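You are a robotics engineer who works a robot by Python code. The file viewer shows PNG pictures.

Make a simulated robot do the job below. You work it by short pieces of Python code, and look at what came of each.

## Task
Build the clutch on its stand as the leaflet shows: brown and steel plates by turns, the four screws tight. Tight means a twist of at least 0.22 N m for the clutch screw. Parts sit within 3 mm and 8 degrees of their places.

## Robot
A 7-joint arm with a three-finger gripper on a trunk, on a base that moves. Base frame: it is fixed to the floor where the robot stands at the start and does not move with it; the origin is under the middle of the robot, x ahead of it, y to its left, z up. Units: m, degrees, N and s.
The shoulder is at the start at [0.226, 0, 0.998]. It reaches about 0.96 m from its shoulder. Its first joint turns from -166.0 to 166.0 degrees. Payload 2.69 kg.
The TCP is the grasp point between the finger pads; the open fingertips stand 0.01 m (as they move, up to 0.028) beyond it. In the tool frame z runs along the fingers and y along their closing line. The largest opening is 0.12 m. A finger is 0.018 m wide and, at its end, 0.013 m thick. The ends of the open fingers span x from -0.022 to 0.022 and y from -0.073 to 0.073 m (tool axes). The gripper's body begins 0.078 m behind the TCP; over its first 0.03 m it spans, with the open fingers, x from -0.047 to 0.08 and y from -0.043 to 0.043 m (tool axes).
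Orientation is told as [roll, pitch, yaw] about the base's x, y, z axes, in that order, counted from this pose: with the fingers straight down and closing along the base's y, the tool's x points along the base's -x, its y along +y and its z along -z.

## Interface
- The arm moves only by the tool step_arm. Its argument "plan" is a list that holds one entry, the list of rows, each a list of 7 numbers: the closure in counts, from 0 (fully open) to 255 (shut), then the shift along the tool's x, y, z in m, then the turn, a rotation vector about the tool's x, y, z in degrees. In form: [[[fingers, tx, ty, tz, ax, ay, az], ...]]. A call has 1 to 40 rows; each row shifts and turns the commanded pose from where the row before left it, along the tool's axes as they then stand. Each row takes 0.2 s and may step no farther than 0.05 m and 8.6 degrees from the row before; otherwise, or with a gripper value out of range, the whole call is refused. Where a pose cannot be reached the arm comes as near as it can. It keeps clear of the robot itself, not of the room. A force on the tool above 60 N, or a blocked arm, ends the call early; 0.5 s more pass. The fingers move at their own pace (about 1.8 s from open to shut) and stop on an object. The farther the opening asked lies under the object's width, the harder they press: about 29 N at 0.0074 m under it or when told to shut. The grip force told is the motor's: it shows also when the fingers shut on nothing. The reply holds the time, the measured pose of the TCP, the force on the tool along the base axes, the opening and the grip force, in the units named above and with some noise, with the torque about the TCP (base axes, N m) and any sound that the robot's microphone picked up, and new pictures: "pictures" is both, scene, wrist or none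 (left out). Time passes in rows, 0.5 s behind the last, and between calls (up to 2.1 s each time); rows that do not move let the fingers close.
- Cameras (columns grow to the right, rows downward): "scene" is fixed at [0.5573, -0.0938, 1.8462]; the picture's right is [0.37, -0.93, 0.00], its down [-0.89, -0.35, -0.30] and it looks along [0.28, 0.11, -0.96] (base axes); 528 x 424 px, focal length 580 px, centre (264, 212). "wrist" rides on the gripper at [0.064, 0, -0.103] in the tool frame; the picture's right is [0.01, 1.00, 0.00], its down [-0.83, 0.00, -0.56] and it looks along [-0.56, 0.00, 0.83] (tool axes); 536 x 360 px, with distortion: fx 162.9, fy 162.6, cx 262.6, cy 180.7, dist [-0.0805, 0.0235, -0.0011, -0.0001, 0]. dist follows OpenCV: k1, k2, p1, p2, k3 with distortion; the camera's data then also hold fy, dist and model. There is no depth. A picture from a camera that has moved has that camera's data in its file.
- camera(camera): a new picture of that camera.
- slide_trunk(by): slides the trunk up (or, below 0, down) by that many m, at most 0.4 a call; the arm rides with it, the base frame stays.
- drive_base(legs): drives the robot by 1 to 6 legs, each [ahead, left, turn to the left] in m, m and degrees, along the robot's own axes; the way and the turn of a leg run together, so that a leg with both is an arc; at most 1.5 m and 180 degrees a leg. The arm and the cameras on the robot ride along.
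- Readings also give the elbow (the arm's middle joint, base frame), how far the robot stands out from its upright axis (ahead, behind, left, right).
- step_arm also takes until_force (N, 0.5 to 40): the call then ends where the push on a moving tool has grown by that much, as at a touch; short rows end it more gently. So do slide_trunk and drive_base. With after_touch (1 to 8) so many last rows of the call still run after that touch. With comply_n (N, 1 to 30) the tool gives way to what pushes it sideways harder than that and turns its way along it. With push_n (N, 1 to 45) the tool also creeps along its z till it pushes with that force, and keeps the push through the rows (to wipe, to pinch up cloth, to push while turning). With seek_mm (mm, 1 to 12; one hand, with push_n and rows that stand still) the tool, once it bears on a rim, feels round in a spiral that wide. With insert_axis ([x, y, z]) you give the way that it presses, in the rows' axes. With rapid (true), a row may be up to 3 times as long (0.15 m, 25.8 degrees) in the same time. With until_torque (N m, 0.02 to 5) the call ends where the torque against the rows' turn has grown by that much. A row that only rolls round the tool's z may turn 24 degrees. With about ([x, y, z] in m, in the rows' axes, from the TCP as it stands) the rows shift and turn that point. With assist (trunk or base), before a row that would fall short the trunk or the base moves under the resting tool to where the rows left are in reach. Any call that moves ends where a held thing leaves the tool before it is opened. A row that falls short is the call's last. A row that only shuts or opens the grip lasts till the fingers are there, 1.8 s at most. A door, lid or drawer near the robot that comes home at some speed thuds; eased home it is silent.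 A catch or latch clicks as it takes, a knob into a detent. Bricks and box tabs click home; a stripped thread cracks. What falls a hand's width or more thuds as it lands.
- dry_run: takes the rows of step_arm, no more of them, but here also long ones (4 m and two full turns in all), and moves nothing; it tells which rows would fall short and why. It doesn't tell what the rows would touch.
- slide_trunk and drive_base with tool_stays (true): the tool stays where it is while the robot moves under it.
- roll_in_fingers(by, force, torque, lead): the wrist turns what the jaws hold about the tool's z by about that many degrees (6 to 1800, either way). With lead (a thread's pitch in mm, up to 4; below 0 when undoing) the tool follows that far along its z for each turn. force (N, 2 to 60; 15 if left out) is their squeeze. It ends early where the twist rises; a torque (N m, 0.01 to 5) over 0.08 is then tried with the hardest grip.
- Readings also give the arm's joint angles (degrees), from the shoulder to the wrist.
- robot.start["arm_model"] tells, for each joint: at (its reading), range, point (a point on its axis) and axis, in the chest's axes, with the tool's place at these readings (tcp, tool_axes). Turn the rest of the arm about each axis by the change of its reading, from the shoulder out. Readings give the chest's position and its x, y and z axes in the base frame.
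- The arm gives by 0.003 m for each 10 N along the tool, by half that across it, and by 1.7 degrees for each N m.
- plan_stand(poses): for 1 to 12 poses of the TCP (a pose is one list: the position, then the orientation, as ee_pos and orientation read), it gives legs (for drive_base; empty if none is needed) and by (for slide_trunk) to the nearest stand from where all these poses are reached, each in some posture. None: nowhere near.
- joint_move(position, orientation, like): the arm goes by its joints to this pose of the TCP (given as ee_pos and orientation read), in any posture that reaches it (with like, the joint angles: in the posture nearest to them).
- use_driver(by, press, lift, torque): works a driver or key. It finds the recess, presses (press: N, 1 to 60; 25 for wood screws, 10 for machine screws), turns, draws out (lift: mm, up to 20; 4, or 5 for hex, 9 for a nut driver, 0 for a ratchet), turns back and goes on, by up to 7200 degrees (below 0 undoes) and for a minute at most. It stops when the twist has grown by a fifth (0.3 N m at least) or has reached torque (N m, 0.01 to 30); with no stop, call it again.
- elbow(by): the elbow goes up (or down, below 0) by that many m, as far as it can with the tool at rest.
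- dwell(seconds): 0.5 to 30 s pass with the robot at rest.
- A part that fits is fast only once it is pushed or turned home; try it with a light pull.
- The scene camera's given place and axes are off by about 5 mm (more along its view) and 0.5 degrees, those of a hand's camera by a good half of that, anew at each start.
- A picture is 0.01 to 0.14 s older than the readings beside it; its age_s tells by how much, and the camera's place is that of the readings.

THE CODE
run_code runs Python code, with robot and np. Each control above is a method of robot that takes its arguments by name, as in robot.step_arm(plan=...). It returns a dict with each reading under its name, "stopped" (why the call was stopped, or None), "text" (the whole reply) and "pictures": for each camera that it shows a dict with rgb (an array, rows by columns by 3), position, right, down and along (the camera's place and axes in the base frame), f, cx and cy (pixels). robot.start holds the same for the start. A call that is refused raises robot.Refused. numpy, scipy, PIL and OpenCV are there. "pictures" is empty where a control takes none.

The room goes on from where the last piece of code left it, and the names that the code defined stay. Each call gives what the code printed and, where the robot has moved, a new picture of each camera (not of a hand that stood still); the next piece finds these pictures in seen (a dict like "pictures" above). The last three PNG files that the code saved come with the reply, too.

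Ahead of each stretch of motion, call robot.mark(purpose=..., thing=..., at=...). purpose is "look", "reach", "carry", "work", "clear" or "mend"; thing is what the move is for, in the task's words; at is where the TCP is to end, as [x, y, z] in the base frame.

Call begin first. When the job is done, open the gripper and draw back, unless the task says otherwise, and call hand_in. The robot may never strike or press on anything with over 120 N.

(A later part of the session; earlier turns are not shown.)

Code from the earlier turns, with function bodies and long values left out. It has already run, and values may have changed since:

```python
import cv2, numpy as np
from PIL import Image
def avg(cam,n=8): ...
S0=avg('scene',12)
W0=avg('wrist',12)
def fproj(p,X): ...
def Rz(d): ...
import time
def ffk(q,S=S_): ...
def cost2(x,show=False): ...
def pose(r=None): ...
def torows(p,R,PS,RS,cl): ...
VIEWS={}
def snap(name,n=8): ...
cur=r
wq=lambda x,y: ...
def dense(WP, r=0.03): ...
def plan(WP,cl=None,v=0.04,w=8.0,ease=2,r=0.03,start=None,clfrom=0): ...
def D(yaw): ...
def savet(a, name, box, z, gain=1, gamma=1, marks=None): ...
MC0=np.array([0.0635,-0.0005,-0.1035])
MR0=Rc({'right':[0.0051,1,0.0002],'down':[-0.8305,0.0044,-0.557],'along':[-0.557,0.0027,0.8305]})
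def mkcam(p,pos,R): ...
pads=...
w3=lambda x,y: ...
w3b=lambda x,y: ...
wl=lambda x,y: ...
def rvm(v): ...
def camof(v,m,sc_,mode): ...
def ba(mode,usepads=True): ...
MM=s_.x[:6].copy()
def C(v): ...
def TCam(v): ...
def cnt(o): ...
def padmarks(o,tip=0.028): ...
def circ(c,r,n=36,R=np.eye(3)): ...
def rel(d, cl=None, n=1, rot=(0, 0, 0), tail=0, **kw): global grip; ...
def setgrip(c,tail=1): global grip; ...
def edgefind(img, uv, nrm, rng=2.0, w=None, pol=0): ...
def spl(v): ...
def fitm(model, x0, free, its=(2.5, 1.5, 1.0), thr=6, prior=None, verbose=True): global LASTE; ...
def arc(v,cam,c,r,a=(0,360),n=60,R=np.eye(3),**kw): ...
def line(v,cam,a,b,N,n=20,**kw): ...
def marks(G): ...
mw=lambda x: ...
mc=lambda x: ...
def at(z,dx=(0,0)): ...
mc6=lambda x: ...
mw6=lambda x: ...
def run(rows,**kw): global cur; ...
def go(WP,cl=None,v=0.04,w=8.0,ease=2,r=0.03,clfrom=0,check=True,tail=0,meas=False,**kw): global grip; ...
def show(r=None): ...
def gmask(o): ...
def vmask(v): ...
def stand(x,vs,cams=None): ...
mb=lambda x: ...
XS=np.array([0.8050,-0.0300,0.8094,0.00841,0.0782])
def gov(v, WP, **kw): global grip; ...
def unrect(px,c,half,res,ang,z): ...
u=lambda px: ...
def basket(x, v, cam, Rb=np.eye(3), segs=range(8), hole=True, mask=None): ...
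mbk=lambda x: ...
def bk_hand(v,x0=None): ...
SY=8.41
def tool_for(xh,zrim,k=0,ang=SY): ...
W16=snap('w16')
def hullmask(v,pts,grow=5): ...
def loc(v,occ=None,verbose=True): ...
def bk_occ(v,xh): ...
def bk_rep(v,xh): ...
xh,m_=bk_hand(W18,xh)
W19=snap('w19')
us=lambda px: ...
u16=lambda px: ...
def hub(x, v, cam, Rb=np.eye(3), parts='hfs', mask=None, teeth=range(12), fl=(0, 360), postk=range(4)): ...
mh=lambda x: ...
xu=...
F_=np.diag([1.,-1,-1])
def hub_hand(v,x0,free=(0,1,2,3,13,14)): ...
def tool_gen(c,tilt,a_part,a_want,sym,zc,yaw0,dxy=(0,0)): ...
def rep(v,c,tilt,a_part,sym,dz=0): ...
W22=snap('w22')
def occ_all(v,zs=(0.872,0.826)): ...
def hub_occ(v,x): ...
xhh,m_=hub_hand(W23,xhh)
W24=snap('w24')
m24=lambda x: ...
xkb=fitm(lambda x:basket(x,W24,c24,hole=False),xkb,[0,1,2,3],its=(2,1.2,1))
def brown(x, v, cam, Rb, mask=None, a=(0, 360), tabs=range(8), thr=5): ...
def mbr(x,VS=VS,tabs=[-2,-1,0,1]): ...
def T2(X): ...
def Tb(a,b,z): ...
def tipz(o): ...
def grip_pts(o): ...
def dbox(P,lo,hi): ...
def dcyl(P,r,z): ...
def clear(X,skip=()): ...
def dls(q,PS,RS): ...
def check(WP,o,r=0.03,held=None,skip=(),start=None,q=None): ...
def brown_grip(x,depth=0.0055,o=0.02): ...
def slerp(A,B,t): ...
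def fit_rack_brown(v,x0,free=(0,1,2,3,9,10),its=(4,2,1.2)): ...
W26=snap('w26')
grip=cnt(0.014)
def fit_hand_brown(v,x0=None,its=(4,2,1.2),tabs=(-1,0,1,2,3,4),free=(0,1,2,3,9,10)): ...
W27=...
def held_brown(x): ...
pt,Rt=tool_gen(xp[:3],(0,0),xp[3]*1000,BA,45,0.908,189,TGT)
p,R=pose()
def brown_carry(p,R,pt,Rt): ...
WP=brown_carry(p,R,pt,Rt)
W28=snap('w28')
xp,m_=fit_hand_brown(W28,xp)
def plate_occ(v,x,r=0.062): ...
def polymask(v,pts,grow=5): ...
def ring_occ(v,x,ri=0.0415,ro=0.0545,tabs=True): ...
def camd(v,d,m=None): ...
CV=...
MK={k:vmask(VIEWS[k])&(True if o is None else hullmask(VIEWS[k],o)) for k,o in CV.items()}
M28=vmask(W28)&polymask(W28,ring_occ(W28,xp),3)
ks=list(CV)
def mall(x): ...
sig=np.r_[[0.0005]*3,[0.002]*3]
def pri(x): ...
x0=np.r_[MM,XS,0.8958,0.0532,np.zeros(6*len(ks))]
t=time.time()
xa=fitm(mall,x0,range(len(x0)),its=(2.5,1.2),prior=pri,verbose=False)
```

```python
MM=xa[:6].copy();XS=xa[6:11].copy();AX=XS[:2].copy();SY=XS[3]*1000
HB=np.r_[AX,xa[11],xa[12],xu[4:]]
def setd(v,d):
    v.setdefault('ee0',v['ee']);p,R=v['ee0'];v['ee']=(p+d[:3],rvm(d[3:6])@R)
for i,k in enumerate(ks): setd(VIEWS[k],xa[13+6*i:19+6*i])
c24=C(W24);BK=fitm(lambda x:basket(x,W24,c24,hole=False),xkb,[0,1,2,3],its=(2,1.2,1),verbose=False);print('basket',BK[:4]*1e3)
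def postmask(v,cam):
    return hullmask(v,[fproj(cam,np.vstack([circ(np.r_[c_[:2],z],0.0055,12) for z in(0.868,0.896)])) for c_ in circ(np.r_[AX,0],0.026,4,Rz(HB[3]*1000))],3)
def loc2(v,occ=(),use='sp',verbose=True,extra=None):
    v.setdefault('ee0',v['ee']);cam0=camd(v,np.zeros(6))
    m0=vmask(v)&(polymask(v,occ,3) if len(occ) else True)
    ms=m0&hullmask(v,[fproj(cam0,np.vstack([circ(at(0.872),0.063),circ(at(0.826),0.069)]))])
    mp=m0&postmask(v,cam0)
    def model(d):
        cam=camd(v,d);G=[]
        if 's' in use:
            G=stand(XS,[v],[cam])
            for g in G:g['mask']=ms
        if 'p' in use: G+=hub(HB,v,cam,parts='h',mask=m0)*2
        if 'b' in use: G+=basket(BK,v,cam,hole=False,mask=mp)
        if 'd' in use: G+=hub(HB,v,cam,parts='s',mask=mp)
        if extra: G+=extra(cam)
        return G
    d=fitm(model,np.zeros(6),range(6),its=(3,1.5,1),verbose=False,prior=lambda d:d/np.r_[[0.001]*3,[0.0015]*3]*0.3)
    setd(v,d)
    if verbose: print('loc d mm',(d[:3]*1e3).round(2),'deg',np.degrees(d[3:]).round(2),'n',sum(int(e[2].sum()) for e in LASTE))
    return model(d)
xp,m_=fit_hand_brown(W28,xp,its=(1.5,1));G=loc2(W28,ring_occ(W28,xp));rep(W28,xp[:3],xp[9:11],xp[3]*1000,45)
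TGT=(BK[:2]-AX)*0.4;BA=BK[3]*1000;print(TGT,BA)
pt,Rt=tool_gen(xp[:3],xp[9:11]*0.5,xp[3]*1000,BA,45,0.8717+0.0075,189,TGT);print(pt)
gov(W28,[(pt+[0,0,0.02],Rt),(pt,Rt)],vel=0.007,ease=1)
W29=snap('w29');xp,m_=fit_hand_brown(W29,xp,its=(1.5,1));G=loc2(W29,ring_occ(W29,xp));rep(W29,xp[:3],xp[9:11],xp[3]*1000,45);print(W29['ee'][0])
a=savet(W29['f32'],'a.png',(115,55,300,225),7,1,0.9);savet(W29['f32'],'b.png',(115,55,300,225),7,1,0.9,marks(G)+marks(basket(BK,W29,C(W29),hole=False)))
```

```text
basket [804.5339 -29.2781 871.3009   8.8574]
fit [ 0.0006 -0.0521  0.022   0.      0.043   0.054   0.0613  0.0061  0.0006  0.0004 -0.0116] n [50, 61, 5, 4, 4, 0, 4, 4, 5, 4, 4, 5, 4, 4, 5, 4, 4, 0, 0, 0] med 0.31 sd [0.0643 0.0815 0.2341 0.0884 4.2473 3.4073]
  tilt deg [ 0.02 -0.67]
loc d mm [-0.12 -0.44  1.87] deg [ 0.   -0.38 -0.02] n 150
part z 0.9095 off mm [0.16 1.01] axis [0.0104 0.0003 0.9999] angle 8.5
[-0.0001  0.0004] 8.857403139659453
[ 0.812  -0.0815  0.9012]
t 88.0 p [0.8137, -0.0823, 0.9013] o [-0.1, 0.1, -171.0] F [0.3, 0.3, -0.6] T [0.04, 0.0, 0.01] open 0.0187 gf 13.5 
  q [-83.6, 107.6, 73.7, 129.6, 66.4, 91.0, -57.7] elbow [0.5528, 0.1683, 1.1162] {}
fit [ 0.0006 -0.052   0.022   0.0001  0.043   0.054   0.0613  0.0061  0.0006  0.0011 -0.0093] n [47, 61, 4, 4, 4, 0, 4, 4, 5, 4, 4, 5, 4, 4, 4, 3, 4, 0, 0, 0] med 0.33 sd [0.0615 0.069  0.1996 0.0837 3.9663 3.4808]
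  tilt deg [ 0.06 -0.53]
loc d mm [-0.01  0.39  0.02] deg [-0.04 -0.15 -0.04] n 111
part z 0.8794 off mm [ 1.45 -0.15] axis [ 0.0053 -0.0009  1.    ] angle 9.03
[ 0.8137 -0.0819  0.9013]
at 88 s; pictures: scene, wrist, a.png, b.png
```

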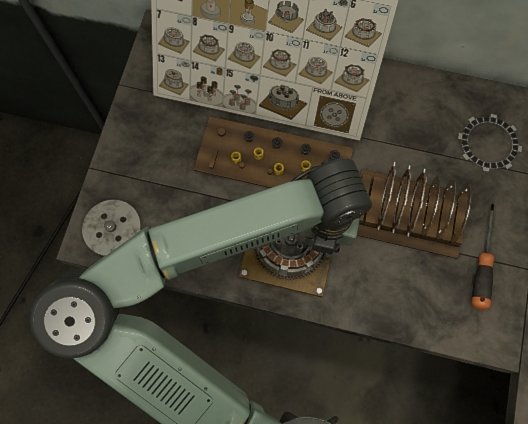

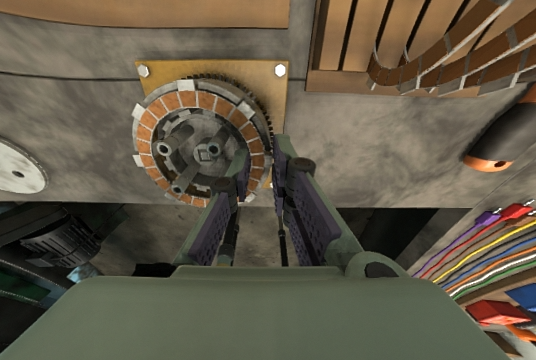

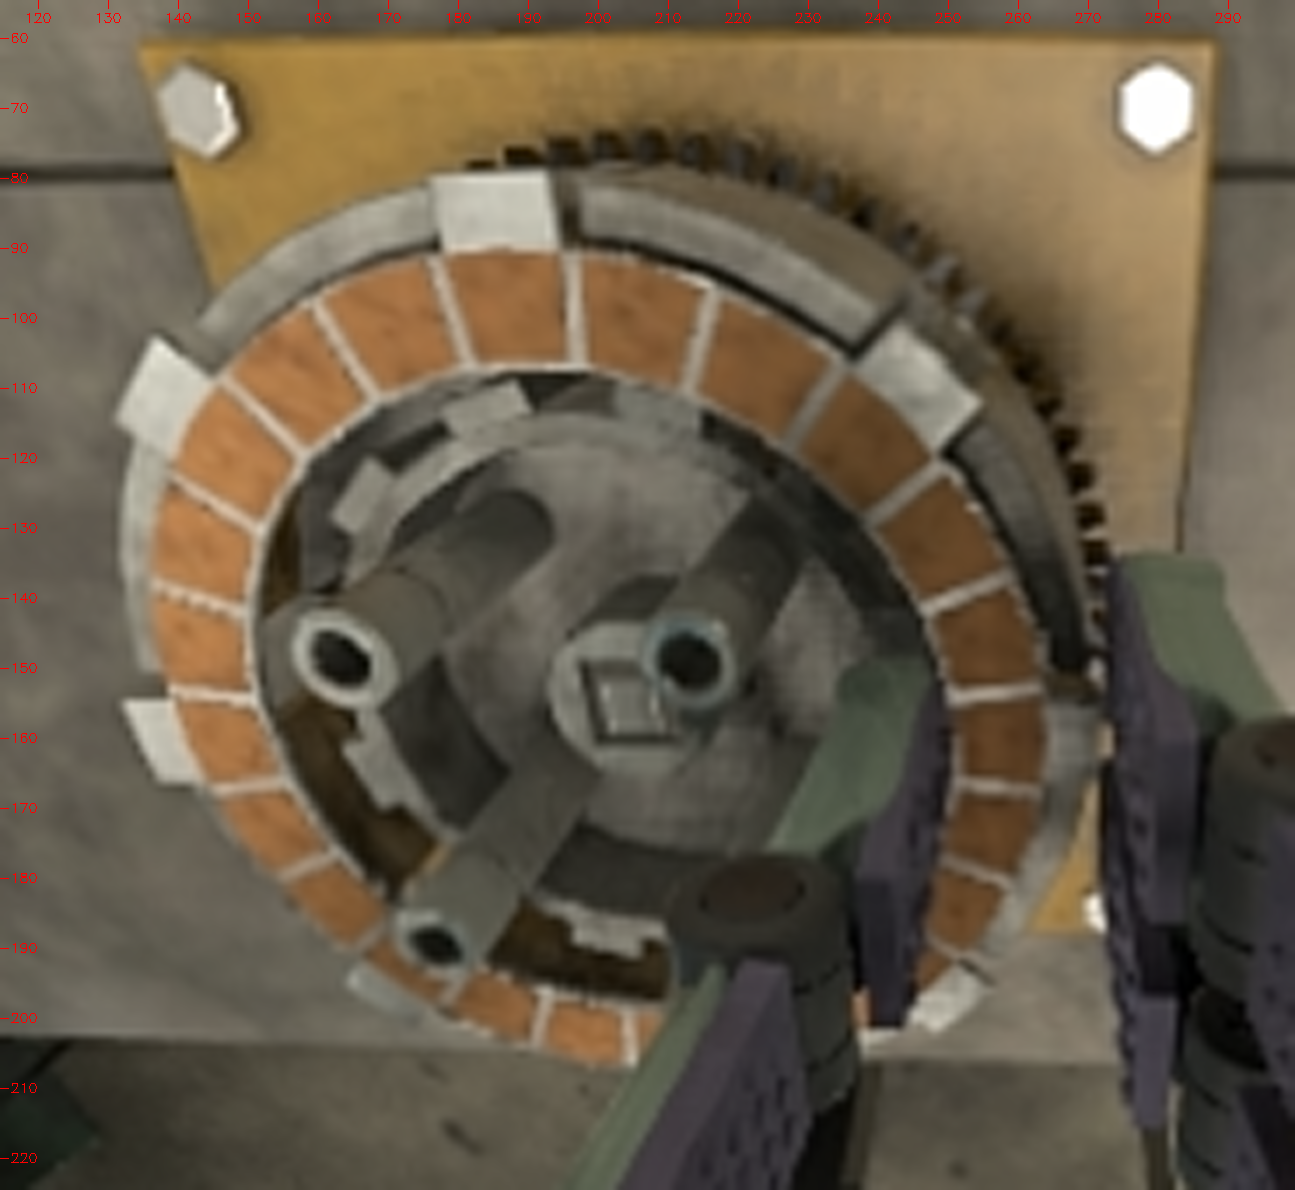

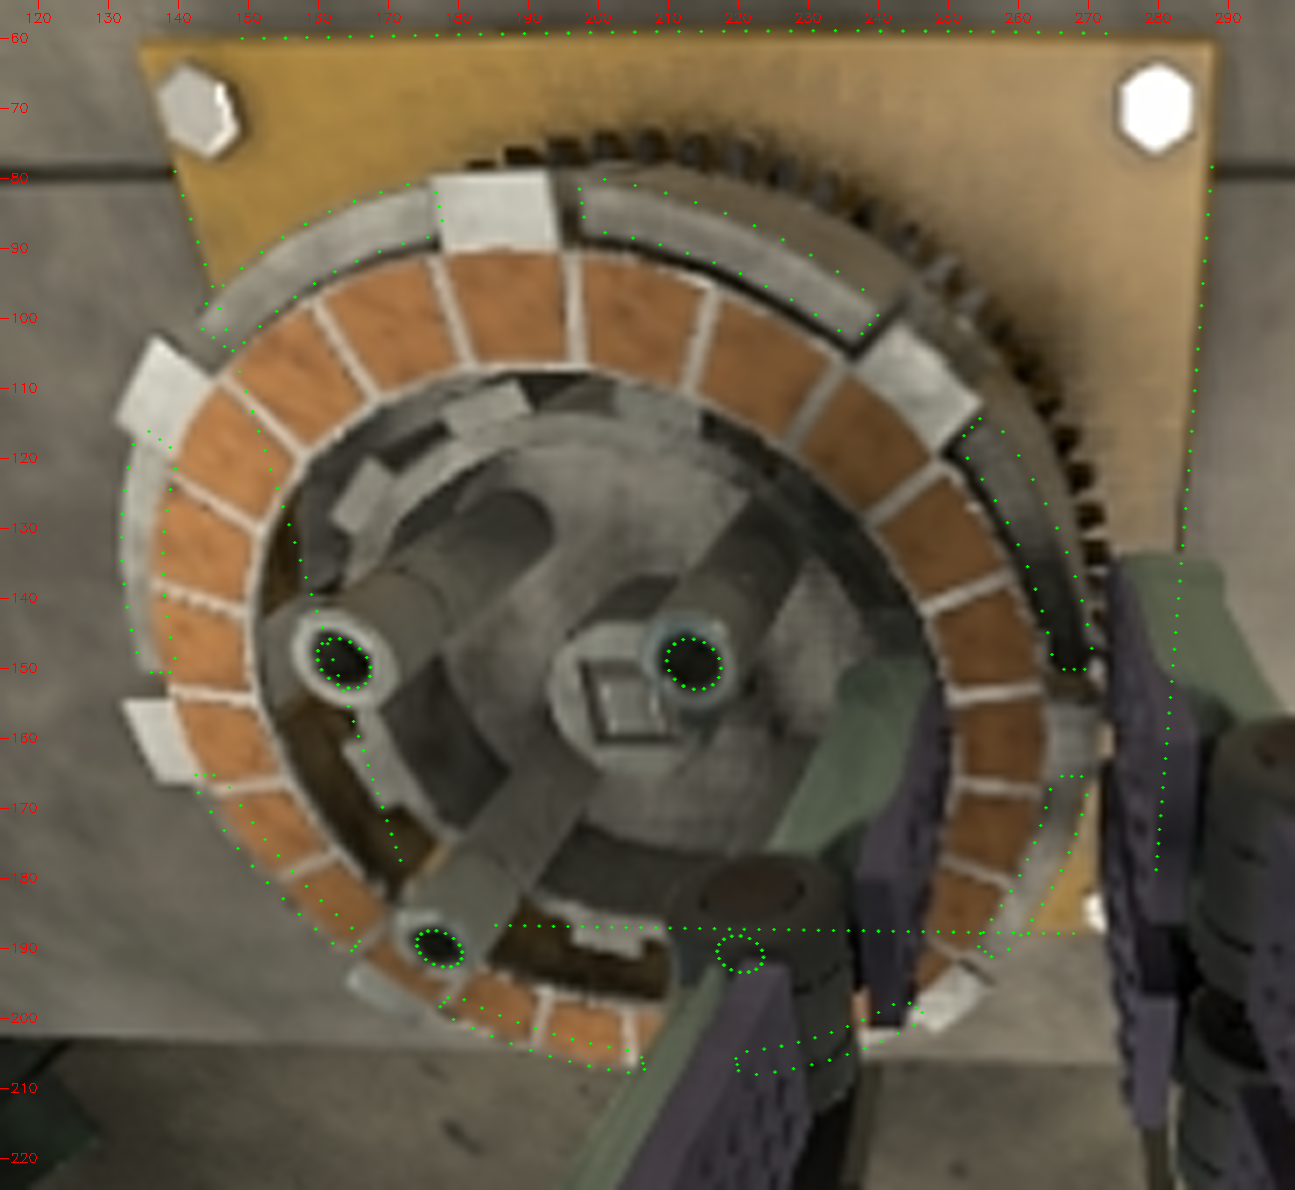

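```python
for use in('pb','pd','spbd'):
    G=loc2(W29,ring_occ(W29,xp),use);rep(W29,xp[:3],xp[9:11],xp[3]*1000,45)
def corr(v,c,tilt,a_part,a_want,sym,zc,dxy):
    p,R=v['ee'];Rb=R@rvm([tilt[0],tilt[1],0])@F_;cc=p+R@c
    da=(a_want-(np.degrees(np.arctan2(Rb[1,0],Rb[0,0]))+a_part)+sym/2)%sym-sym/2
    R2=Rz(da)@R;return at(zc,dxy)-R2@c,R2,(at(zc,dxy)-cc)*1e3,da
pt,Rt,e,da=corr(W29,xp[:3],xp[9:11],xp[3]*1000,BA,45,0.8788,TGT);print(e,da)
gov(W29,[(pt,Rt)],vel=0.002)
W30=snap('w30');xp,m_=fit_hand_brown(W30,xp,its=(1.5,1));G=loc2(W30,ring_occ(W30,xp),'spbd');rep(W30,xp[:3],xp[9:11],xp[3]*1000,45);print(W30['ee'][0])
a=savet(W30['f32'],'a.png',(115,55,300,225),7,1,0.9)
```

```text
loc d mm [0.57 0.08 1.22] deg [-0.4  -0.53  0.12] n 106
part z 0.8802 off mm [ 2.03 -0.63] axis [-0.0013  0.0053  1.    ] angle 9.19
loc d mm [-0.58  0.73 -1.22] deg [-0.02  0.05  0.02] n 75
part z 0.8782 off mm [0.75 0.18] axis [ 0.0088 -0.0013  1.    ] angle 9.09
loc d mm [0.4  0.15 0.28] deg [0.   0.03 0.04] n 190
part z 0.8797 off mm [ 1.72 -0.39] axis [ 0.0083 -0.0017  1.    ] angle 9.11
[-1.8438  0.7959 -0.9085] -0.2572063606936297
t 88.7 p [0.8109, -0.083, 0.8998] o [-0.1, 0.1, -171.0] F [0.0, -0.1, -0.6] T [-0.02, -0.01, -0.01] open 0.0187 gf 14.1 
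  q [-83.9, 107.5, 73.6, 130.1, 66.5, 90.8, -57.8] elbow [0.5519, 0.1658, 1.117] {}
fit [ 0.0006 -0.052   0.022   0.0002  0.043   0.054   0.0613  0.0061  0.0006  0.0009 -0.0081] n [46, 63, 4, 4, 4, 0, 2, 4, 5, 4, 4, 5, 4, 4, 4, 2, 4, 0, 0, 0] med 0.3 sd [0.0672 0.0715 0.1943 0.0805 3.8947 3.7037]
  tilt deg [ 0.05 -0.46]
loc d mm [0.98 0.27 0.36] deg [ 0.46  0.04 -0.  ] n 202
part z 0.8787 off mm [-0.45 -0.79] axis [ 0.0074 -0.0096  0.9999] angle 9.16
[ 0.8119 -0.0827  0.9002]
at 89 s; pictures: scene, wrist, a.png
```

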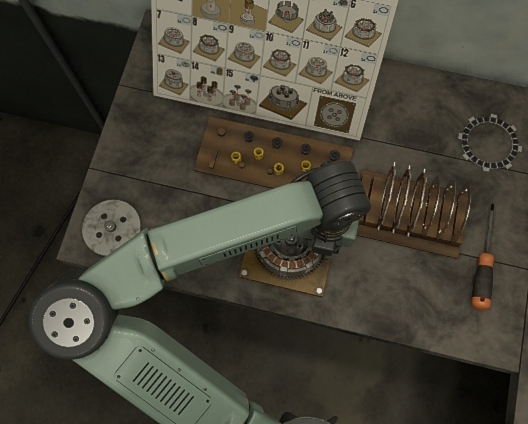

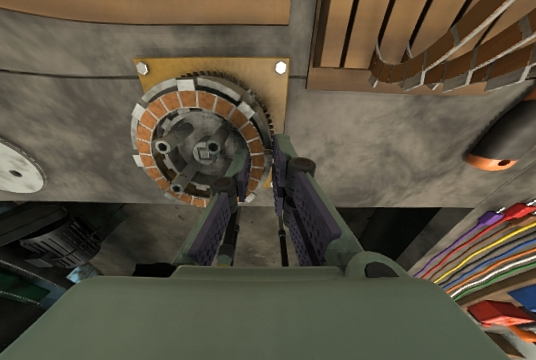

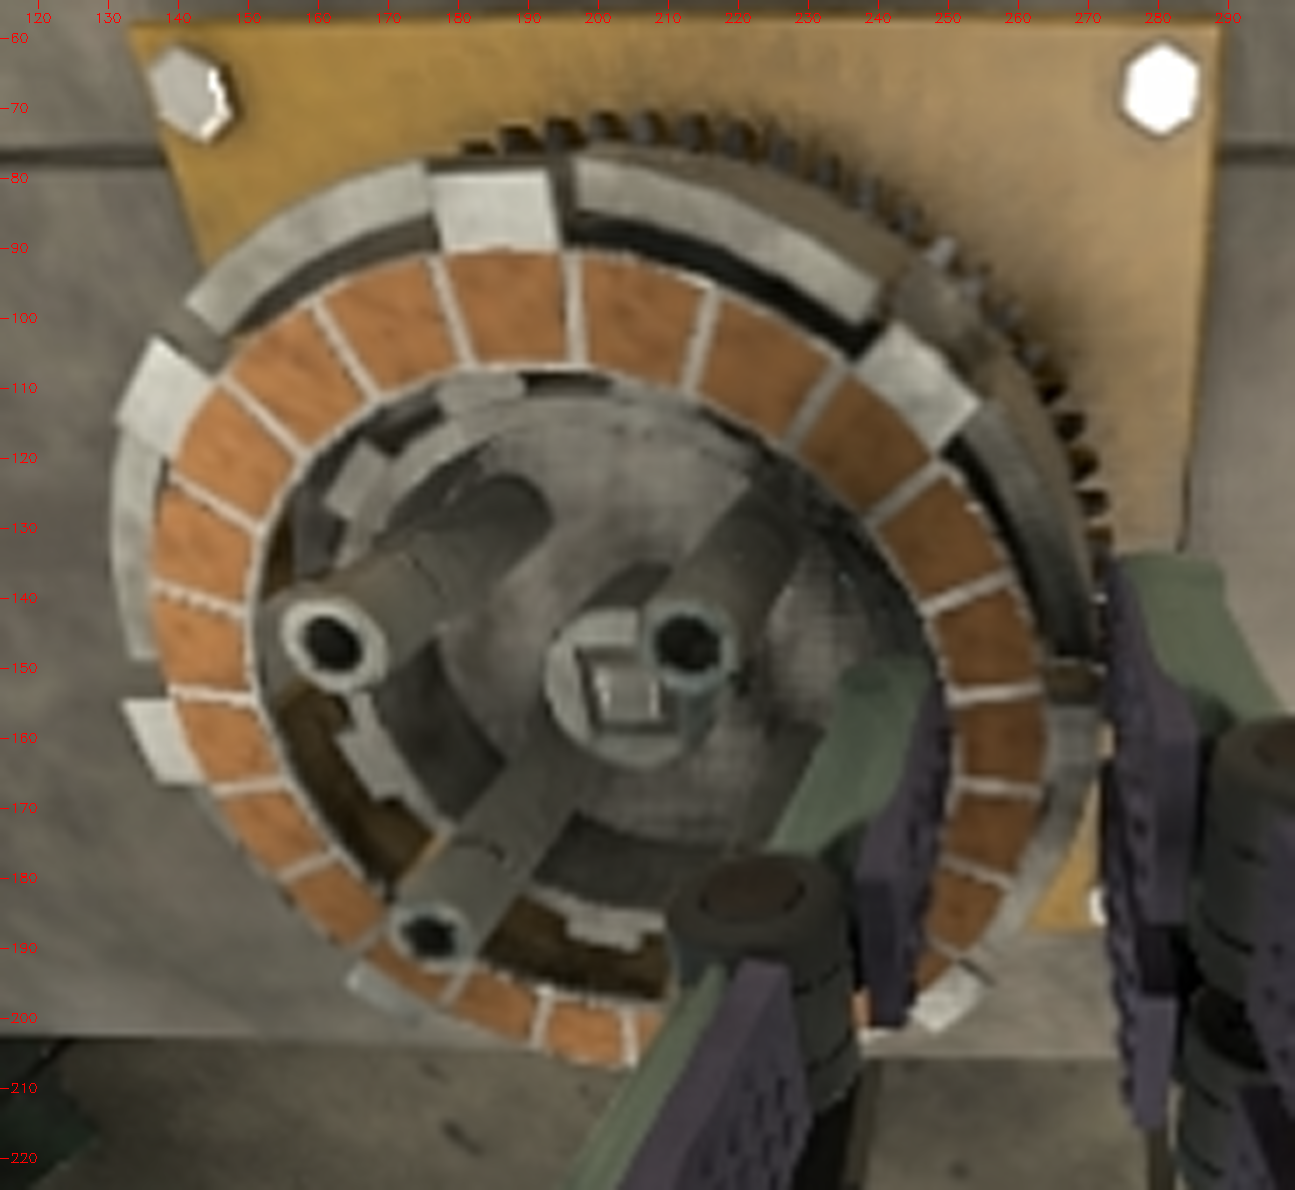

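```python
def relfit(v,occ,x=None):
    # basket and hub, each by itself, in the view's raw pose; heights held at their known difference
    cam=camd(v,np.zeros(6));m0=vmask(v)&polymask(v,occ,3);mp=m0&postmask(v,cam)
    def model(y):
        b=np.r_[y[0],y[1],BK[2]+y[6],y[2],BK[4:]];h=np.r_[y[3],y[4],HB[2]+y[6],y[5],HB[4:]];s=np.r_[y[7],y[8],XS[2]+y[6],XS[3:]]
        G=stand(s,[v],[cam]);ms=m0&hullmask(v,[fproj(cam,np.vstack([circ(at(0.872),0.063),circ(at(0.826),0.069)]))])
        for g in G:g['mask']=ms
        return basket(b,v,cam,hole=False,mask=mp)+hub(h,v,cam,parts='h',mask=m0)+hub(h,v,cam,parts='sd',mask=mp,fl=(0,360))+G
    y=fitm(model,np.r_[BK[:2],BK[3],HB[:2],HB[3],0,AX],range(9),its=(2.5,1.2,1),verbose=False,prior=lambda y:np.r_[y[7:9]-y[3:5],y[5]-HB[3]]/0.0005*0.3)
    return y,model(y)
def relrep(v,x,occ,sym=45):
    y,G=relfit(v,occ);p,R=v['ee0'];Rb=R@rvm([x[9],x[10],0])@F_;c=p+R@x[:3];a=np.degrees(np.arctan2(Rb[1,0],Rb[0,0]))+x[3]*1000
    db=(c[:2]-y[:2])*1e3;dh=(c[:2]-y[3:5])*1e3;ab=(a-y[2]*1000+22.5)%45-22.5;ah=(a-y[5]*1000+15)%30-15
    print('vs basket',db.round(2),round(ab,2),' vs hub',dh.round(2),round(ah,2),' vs stand',((c[:2]-y[7:9])*1e3).round(2),'top above rim',round((c[2]-BK[2]-y[6])*1e3,1),'basket ang',round(y[2]*1e3,2))
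    return dict(db=db,dh=dh,ab=ab,ah=ah,dz=(c[2]-BK[2]-y[6])*1e3,G=G,y=y,c=c)
for v in(W29,W30): o=relrep(v,xp,ring_occ(v,xp))
savet(W30['f32'],'a.png',(115,55,300,225),7,1,0.9,marks(o['G'])+marks(m_(xp)))
```

```text
vs basket [ 2.36 -1.09] 0.39  vs hub [ 1.08 -0.34] -14.11  vs stand [ 1.69 -0.28] top above rim 7.8 basket ang 8.76
vs basket [ 0.03 -1.48] 0.52  vs hub [-0.88 -0.6 ] -14.13  vs stand [-0.53 -0.14] top above rim 7.2 basket ang 8.63
at 89 s; pictures: a.png
```

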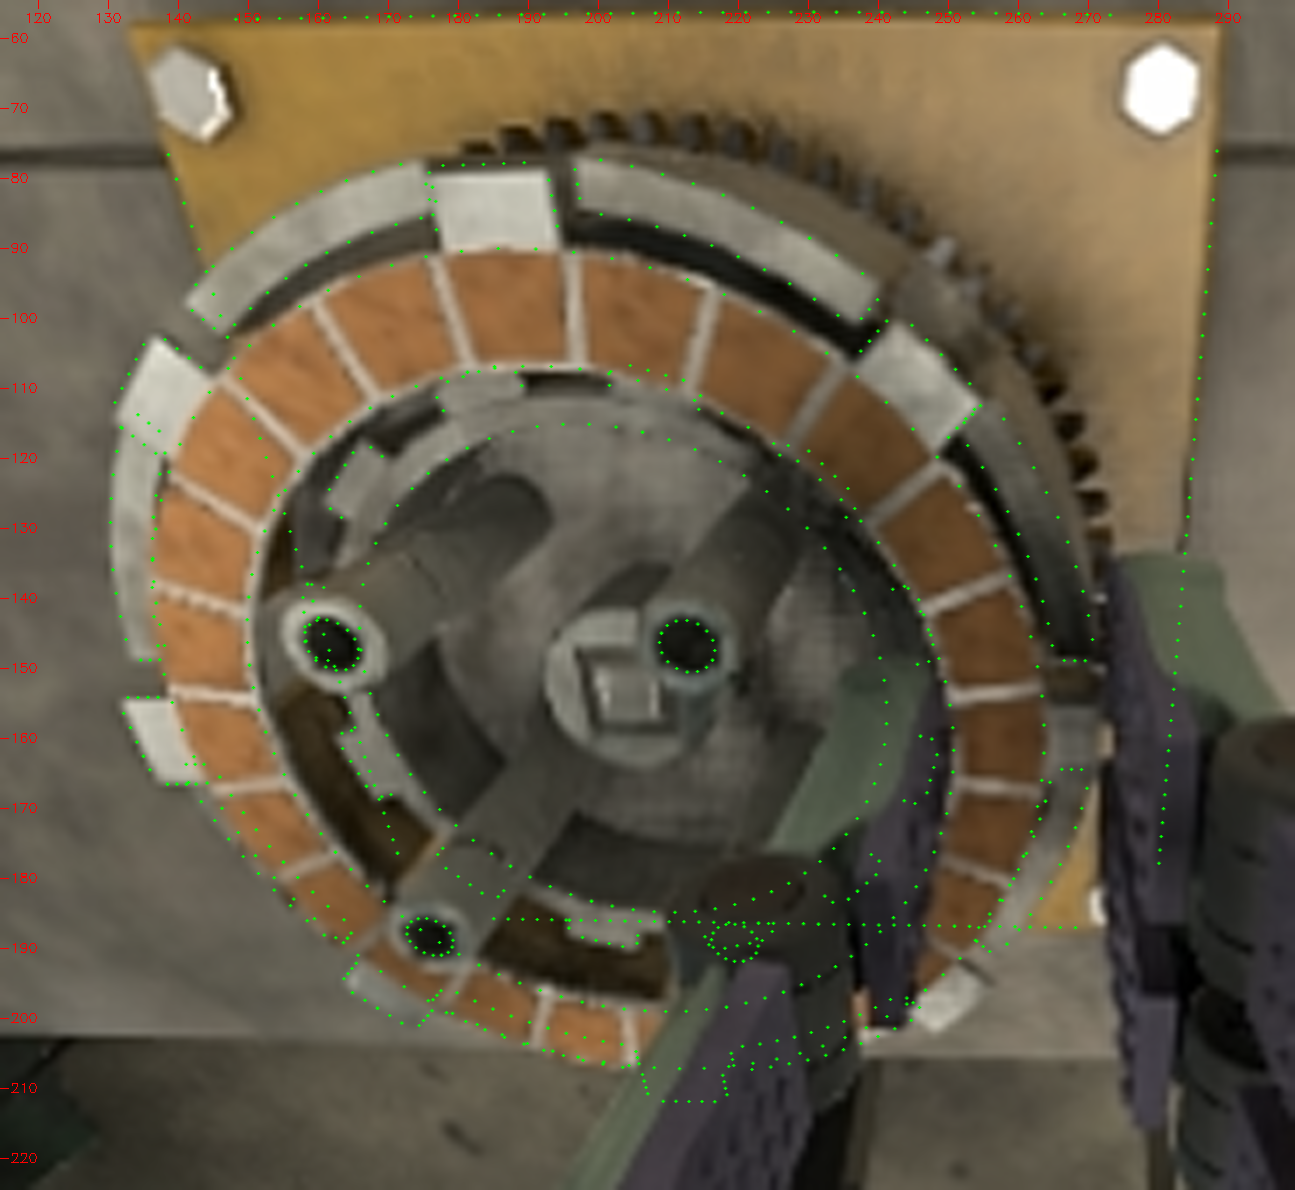

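```python
def nudge(c,d,da):
    # shift the held part's centre c (base) by d mm and turn it by da degrees about the upright
    p,R=pose();Q=Rz(da);p2=c+np.array(d)/1e3+Q@(p-c)
    run(torows(p,R,[p2],[Q@R],grip));show()
nudge(o['c'],[0.4,1.3,0],-0.4)
W31=snap('w31');xp,m_=fit_hand_brown(W31,xp,its=(1.5,1));o=relrep(W31,xp,ring_occ(W31,xp))
savet(W31['f32'],'a.png',(115,55,300,225),6,1,0.9)
```

```text
t 89.2 p [0.8112, -0.0799, 0.901] o [-0.1, 0.1, -171.5] F [0.9, 0.0, 0.0] T [-0.02, -0.03, 0.03] open 0.0187 gf 14.1 
  q [-84.2, 107.3, 73.5, 130.1, 66.5, 91.0, -57.1] elbow [0.5494, 0.1656, 1.1167] {}
fit [ 0.0007 -0.052   0.022   0.0001  0.043   0.054   0.0613  0.0061  0.0006  0.0013 -0.0096] n [49, 64, 4, 4, 4, 0, 3, 4, 5, 4, 4, 5, 4, 4, 4, 4, 4, 0, 0, 0] med 0.29 sd [0.0703 0.0703 0.1997 0.0791 3.8908 3.4613]
  tilt deg [ 0.08 -0.55]
Traceback (most recent call last):
  File "code69", line 6, in <module>
    W31=snap('w31');xp,m_=fit_hand_brown(W31,xp,its=(1.5,1));o=relrep(W31,xp,ring_occ(W31,xp))
                                                               ~~~~~~^^^^^^^^^^^^^^^^^^^^^^^^^
  File "code68", line 12, in relrep
    y,G=relfit(v,occ);p,R=v['ee0'];Rb=R@rvm([x[9],x[10],0])@F_;c=p+R@x[:3];a=np.degrees(np.arctan2(Rb[1,0],Rb[0,0]))+x[3]*1000
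                          ~^^^^^^^
KeyError: 'ee0'
at 89 s; pictures: scene, wrist
```

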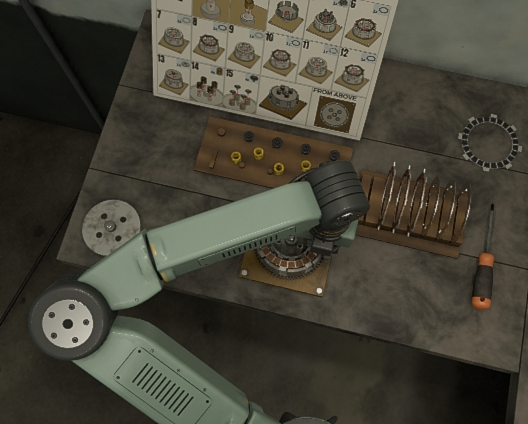

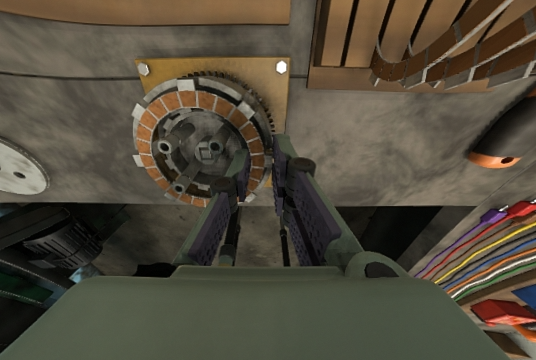

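```python
def snap(name,n=8):
    p=avg('wrist',n);p['ee']=pose();p['ee0']=pose();p['read']={k:v for k,v in cur.items() if k!='pictures'};VIEWS[name]=p;return p
W31['ee0']=W31['ee']
o=relrep(W31,xp,ring_occ(W31,xp))
savet(W31['f32'],'a.png',(115,55,300,225),6,1,0.9)
```

```text
vs basket [-0.05  0.17] -0.12  vs hub [-1.1   0.92] -14.72  vs stand [-0.55  1.17] top above rim 7.4 basket ang 8.74
at 89 s; pictures: a.png
```

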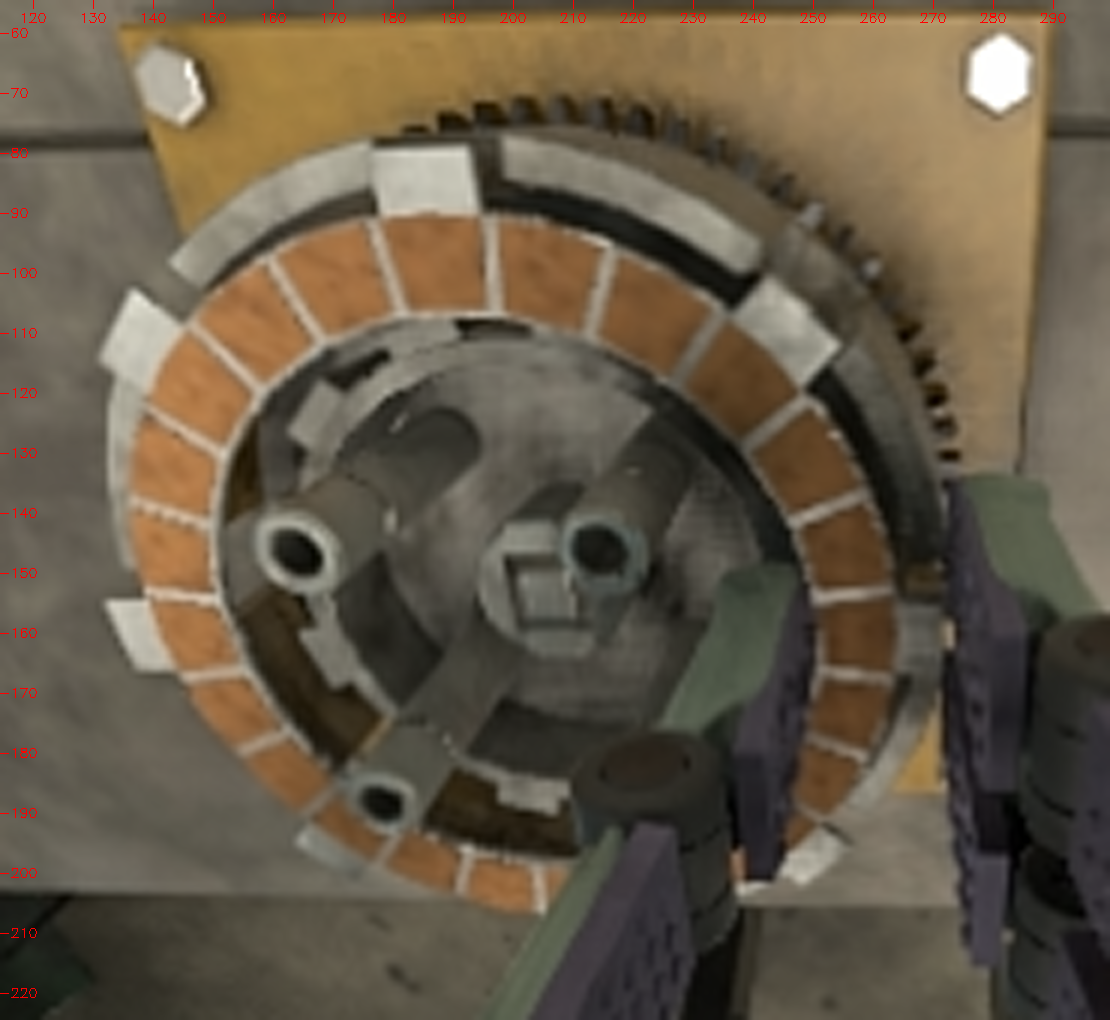

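```python
nudge(o['c'],[0.7,-0.5,0],0)
W32=snap('w32');xp,m_=fit_hand_brown(W32,xp,its=(1.5,1));o=relrep(W32,xp,ring_occ(W32,xp))
```

```text
t 89.5 p [0.8112, -0.0799, 0.901] o [-0.1, 0.1, -171.5] F [0.4, 0.2, 0.4] T [0.01, -0.02, 0.03] open 0.0187 gf 14.2 
  q [-84.2, 107.3, 73.5, 130.1, 66.5, 91.0, -57.1] elbow [0.5494, 0.1656, 1.1167] {}
fit [ 0.0007 -0.0519  0.0219  0.0001  0.043   0.054   0.0613  0.0061  0.0006  0.0009 -0.0085] n [49, 63, 4, 4, 4, 0, 2, 4, 5, 4, 4, 5, 4, 4, 4, 4, 4, 0, 0, 0] med 0.29 sd [0.0679 0.0693 0.1939 0.074  3.8004 3.4959]
  tilt deg [ 0.05 -0.49]
vs basket [-0.18  0.08] -0.18  vs hub [-1.01  0.82] -14.55  vs stand [-0.67  1.16] top above rim 7.6 basket ang 8.82
at 90 s; pictures: scene, wrist
```

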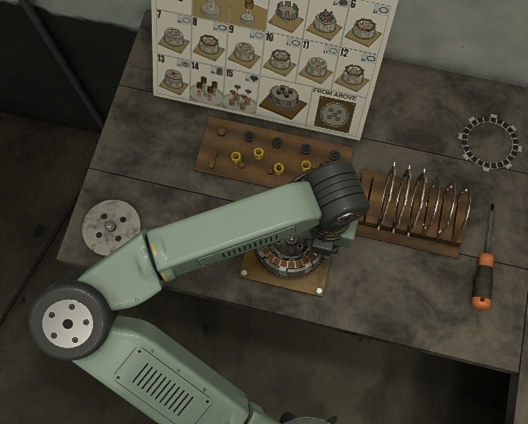

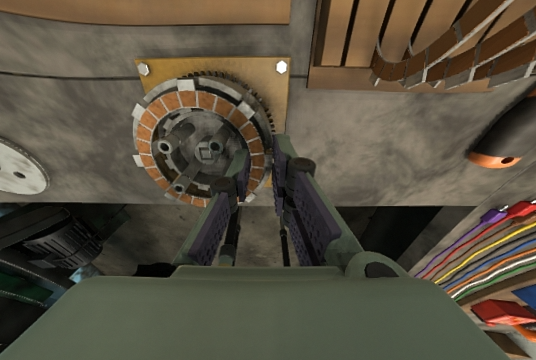

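```python
nudge(o['c'],[0.6,-0.5,0],0)
W33=snap('w33');xp,m_=fit_hand_brown(W33,xp,its=(1.5,1));o=relrep(W33,xp,ring_occ(W33,xp))
```

```text
t 90.2 p [0.8126, -0.0804, 0.9026] o [-0.1, 0.2, -171.5] F [0.2, 0.6, -0.2] T [-0.03, -0.01, -0.03] open 0.0187 gf 13.4 
  q [-83.9, 107.4, 73.5, 129.9, 66.5, 91.0, -57.1] elbow [0.549, 0.1667, 1.1168] {}
fit [ 0.0006 -0.0519  0.022   0.0001  0.043   0.054   0.0613  0.0061  0.0006  0.0027 -0.008 ] n [48, 61, 4, 4, 4, 1, 3, 4, 5, 4, 4, 5, 4, 4, 4, 4, 4, 0, 0, 0] med 0.33 sd [0.0622 0.071  0.1988 0.0819 4.0144 3.6446]
  tilt deg [ 0.16 -0.46]
vs basket [ 1.25 -0.46] -0.19  vs hub [0.21 0.33] -14.75  vs stand [0.57 0.61] top above rim 8.0 basket ang 8.78
at 90 s; pictures: scene, wrist
```

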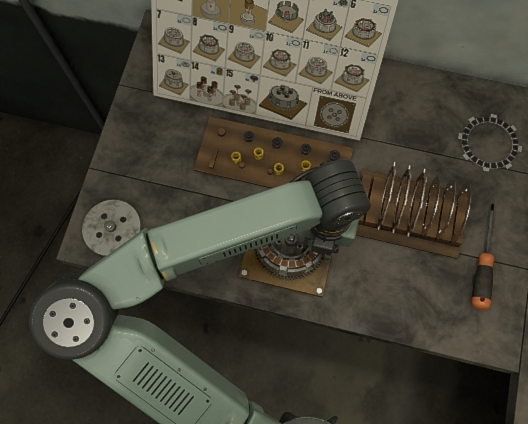

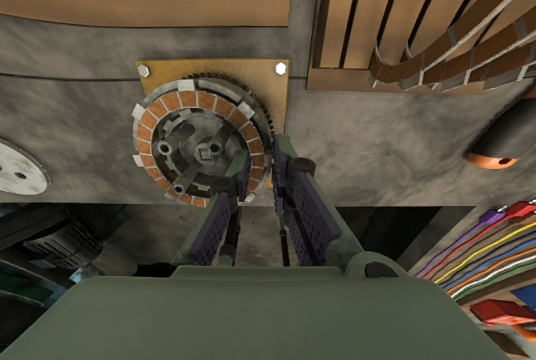

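```python
nudge(o['c'],[-0.65,0.2,-1.4],0)
W34=snap('w34');xp,m_=fit_hand_brown(W34,xp,its=(1.5,1));o=relrep(W34,xp,ring_occ(W34,xp))
if np.linalg.norm(o['db'])<1.15 and np.linalg.norm(o['dh'])<1.15 and abs(o['ab'])<0.5:
    robot.mark(purpose='clear',thing='first brown plate',at=[0.812,-0.081,0.96])
    setgrip(cnt(0.026));print(cur['text'][-200:])
    W35=snap('w35');savet(W35['f32'],'a.png',(115,55,300,225),6,1,0.9)
```

```text
t 90.6 p [0.8116, -0.0814, 0.9003] o [-0.1, 0.2, -171.5] F [-0.3, 0.5, -1.1] T [0.02, -0.01, 0.01] open 0.0187 gf 13.6 
  q [-84.0, 107.4, 73.6, 130.1, 66.5, 90.9, -57.3] elbow [0.5484, 0.1659, 1.1168] {}
fit [ 0.0007 -0.052   0.0219  0.0001  0.043   0.054   0.0613  0.0061  0.0006 -0.0004 -0.0104] n [48, 64, 4, 3, 4, 0, 3, 4, 5, 4, 4, 5, 4, 4, 4, 4, 4, 0, 0, 0] med 0.31 sd [0.0707 0.0703 0.2019 0.0849 3.9225 3.5243]
  tilt deg [-0.03 -0.6 ]
vs basket [ 0.4  -0.88] -0.19  vs hub [-0.62  0.06] -14.64  vs stand [-0.23  0.37] top above rim 7.2 basket ang 8.83
t 91.2 p [0.8116, -0.0814, 0.9004] o [-0.1, 0.1, -171.5] F [-0.6, 0.3, -0.6] T [-0.03, -0.01, 0.05] open 0.0261 gf 0.1 
  q [-84.0, 107.3, 73.6, 130.1, 66.5, 90.9, -57.2] elbow [0.5484, 0.1659, 1.1168] {'mean force': [-0.03, -0.11, 0.0]}
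6]
robot x, y, heading: [0.2527, -0.1698, -0.3]
stands out: [0.644, 0.306, 0.41, 0.306]
chest position: [0.3802, -0.1693, 0.9997]
chest axes: [[1.0, 0.0007, 0.0], [-0.0007, 1.0, 0.0], [0.0, 0.0, 1.0]]
at 91 s; pictures: scene, wrist, a.png
```

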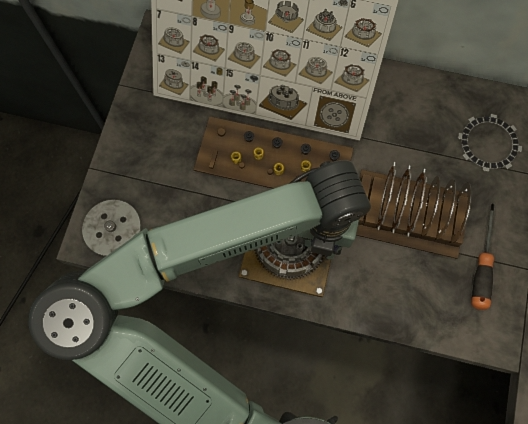

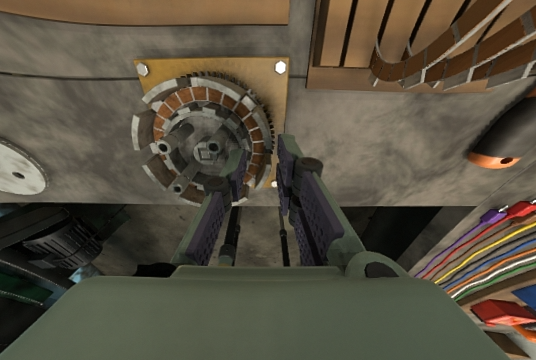

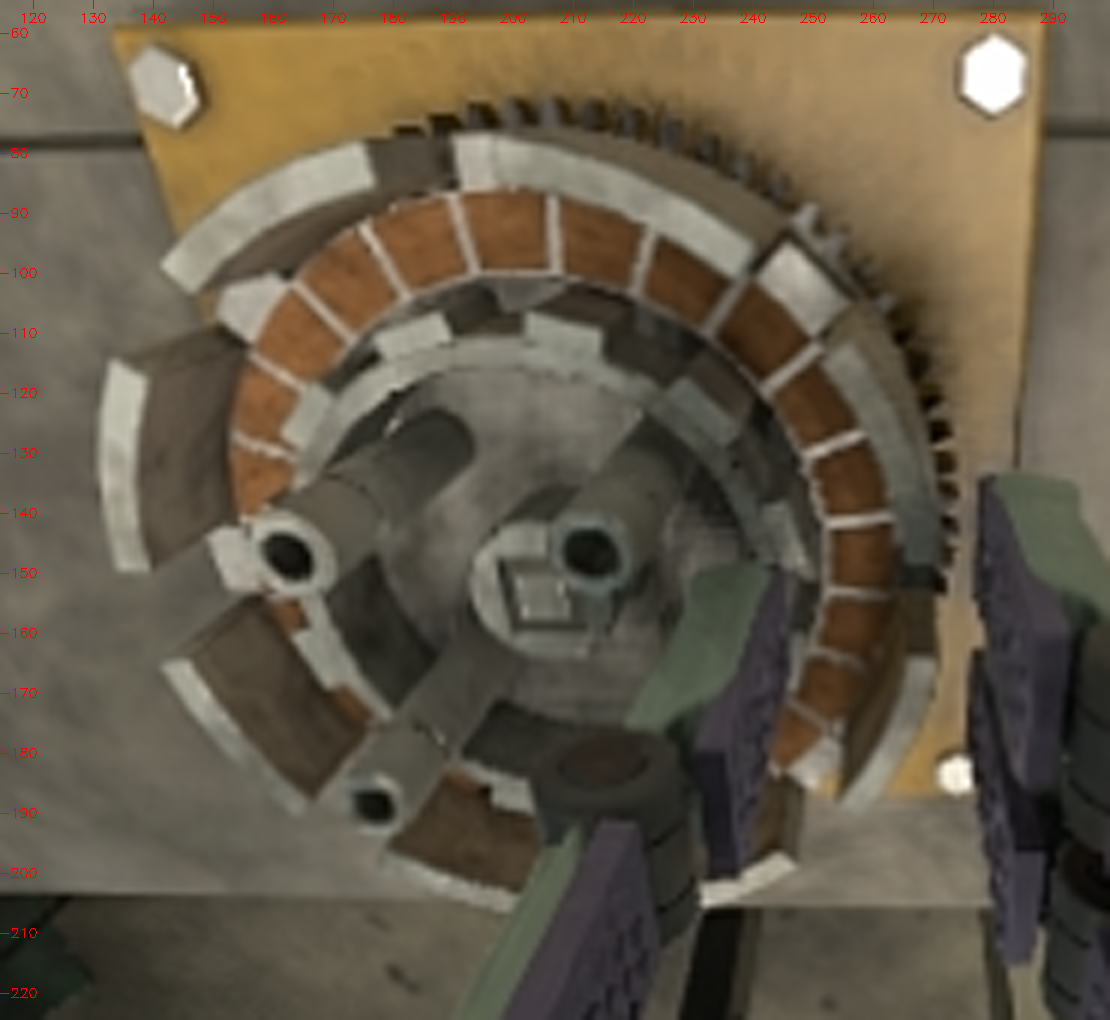

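```python
G=loc2(W35,(),'spd');c35=C(W35)
def seated_brown(v,z0,a=(-60,60)):
    c=C(v);m=lambda x:brown(x,v,c,rvm([x[9],x[10],0]),a=a,tabs=[])
    x=fitm(m,np.r_[AX,z0,0,0.043,0.054,0.0613,0.0061,0.0006,0,0],[0,1,2],its=(2,1.2),prior=lambda x:(x[:2]-AX)/0.001*0.3);return x,m
x,m_=seated_brown(W35,0.8504,(-70,70))
savet(W28['f32'],'a.png',(340,0,536,100),7,1.1,0.8)
a=savet(W27['f32'],None,(150,55,240,165),7,1.1,0.8);b=savet(W26['f32'],None,(185,70,275,180),7,1.1,0.8);Image.fromarray(np.hstack([a,b])).save('b.png')
savet(S0['f32'],'c.png',(410,165,480,250),12,1.4,0.9)
```

```text
loc d mm [-0.91 -0.15 -0.51] deg [-0.01 -0.55 -0.05] n 195
fit [ 0.8055 -0.0291  0.8503  0.      0.043   0.054   0.0613  0.0061  0.0006  0.      0.    ] n [65, 54] med 0.25 sd [0.0736 0.207  0.4759]
at 91 s; pictures: a.png, b.png, c.png
```

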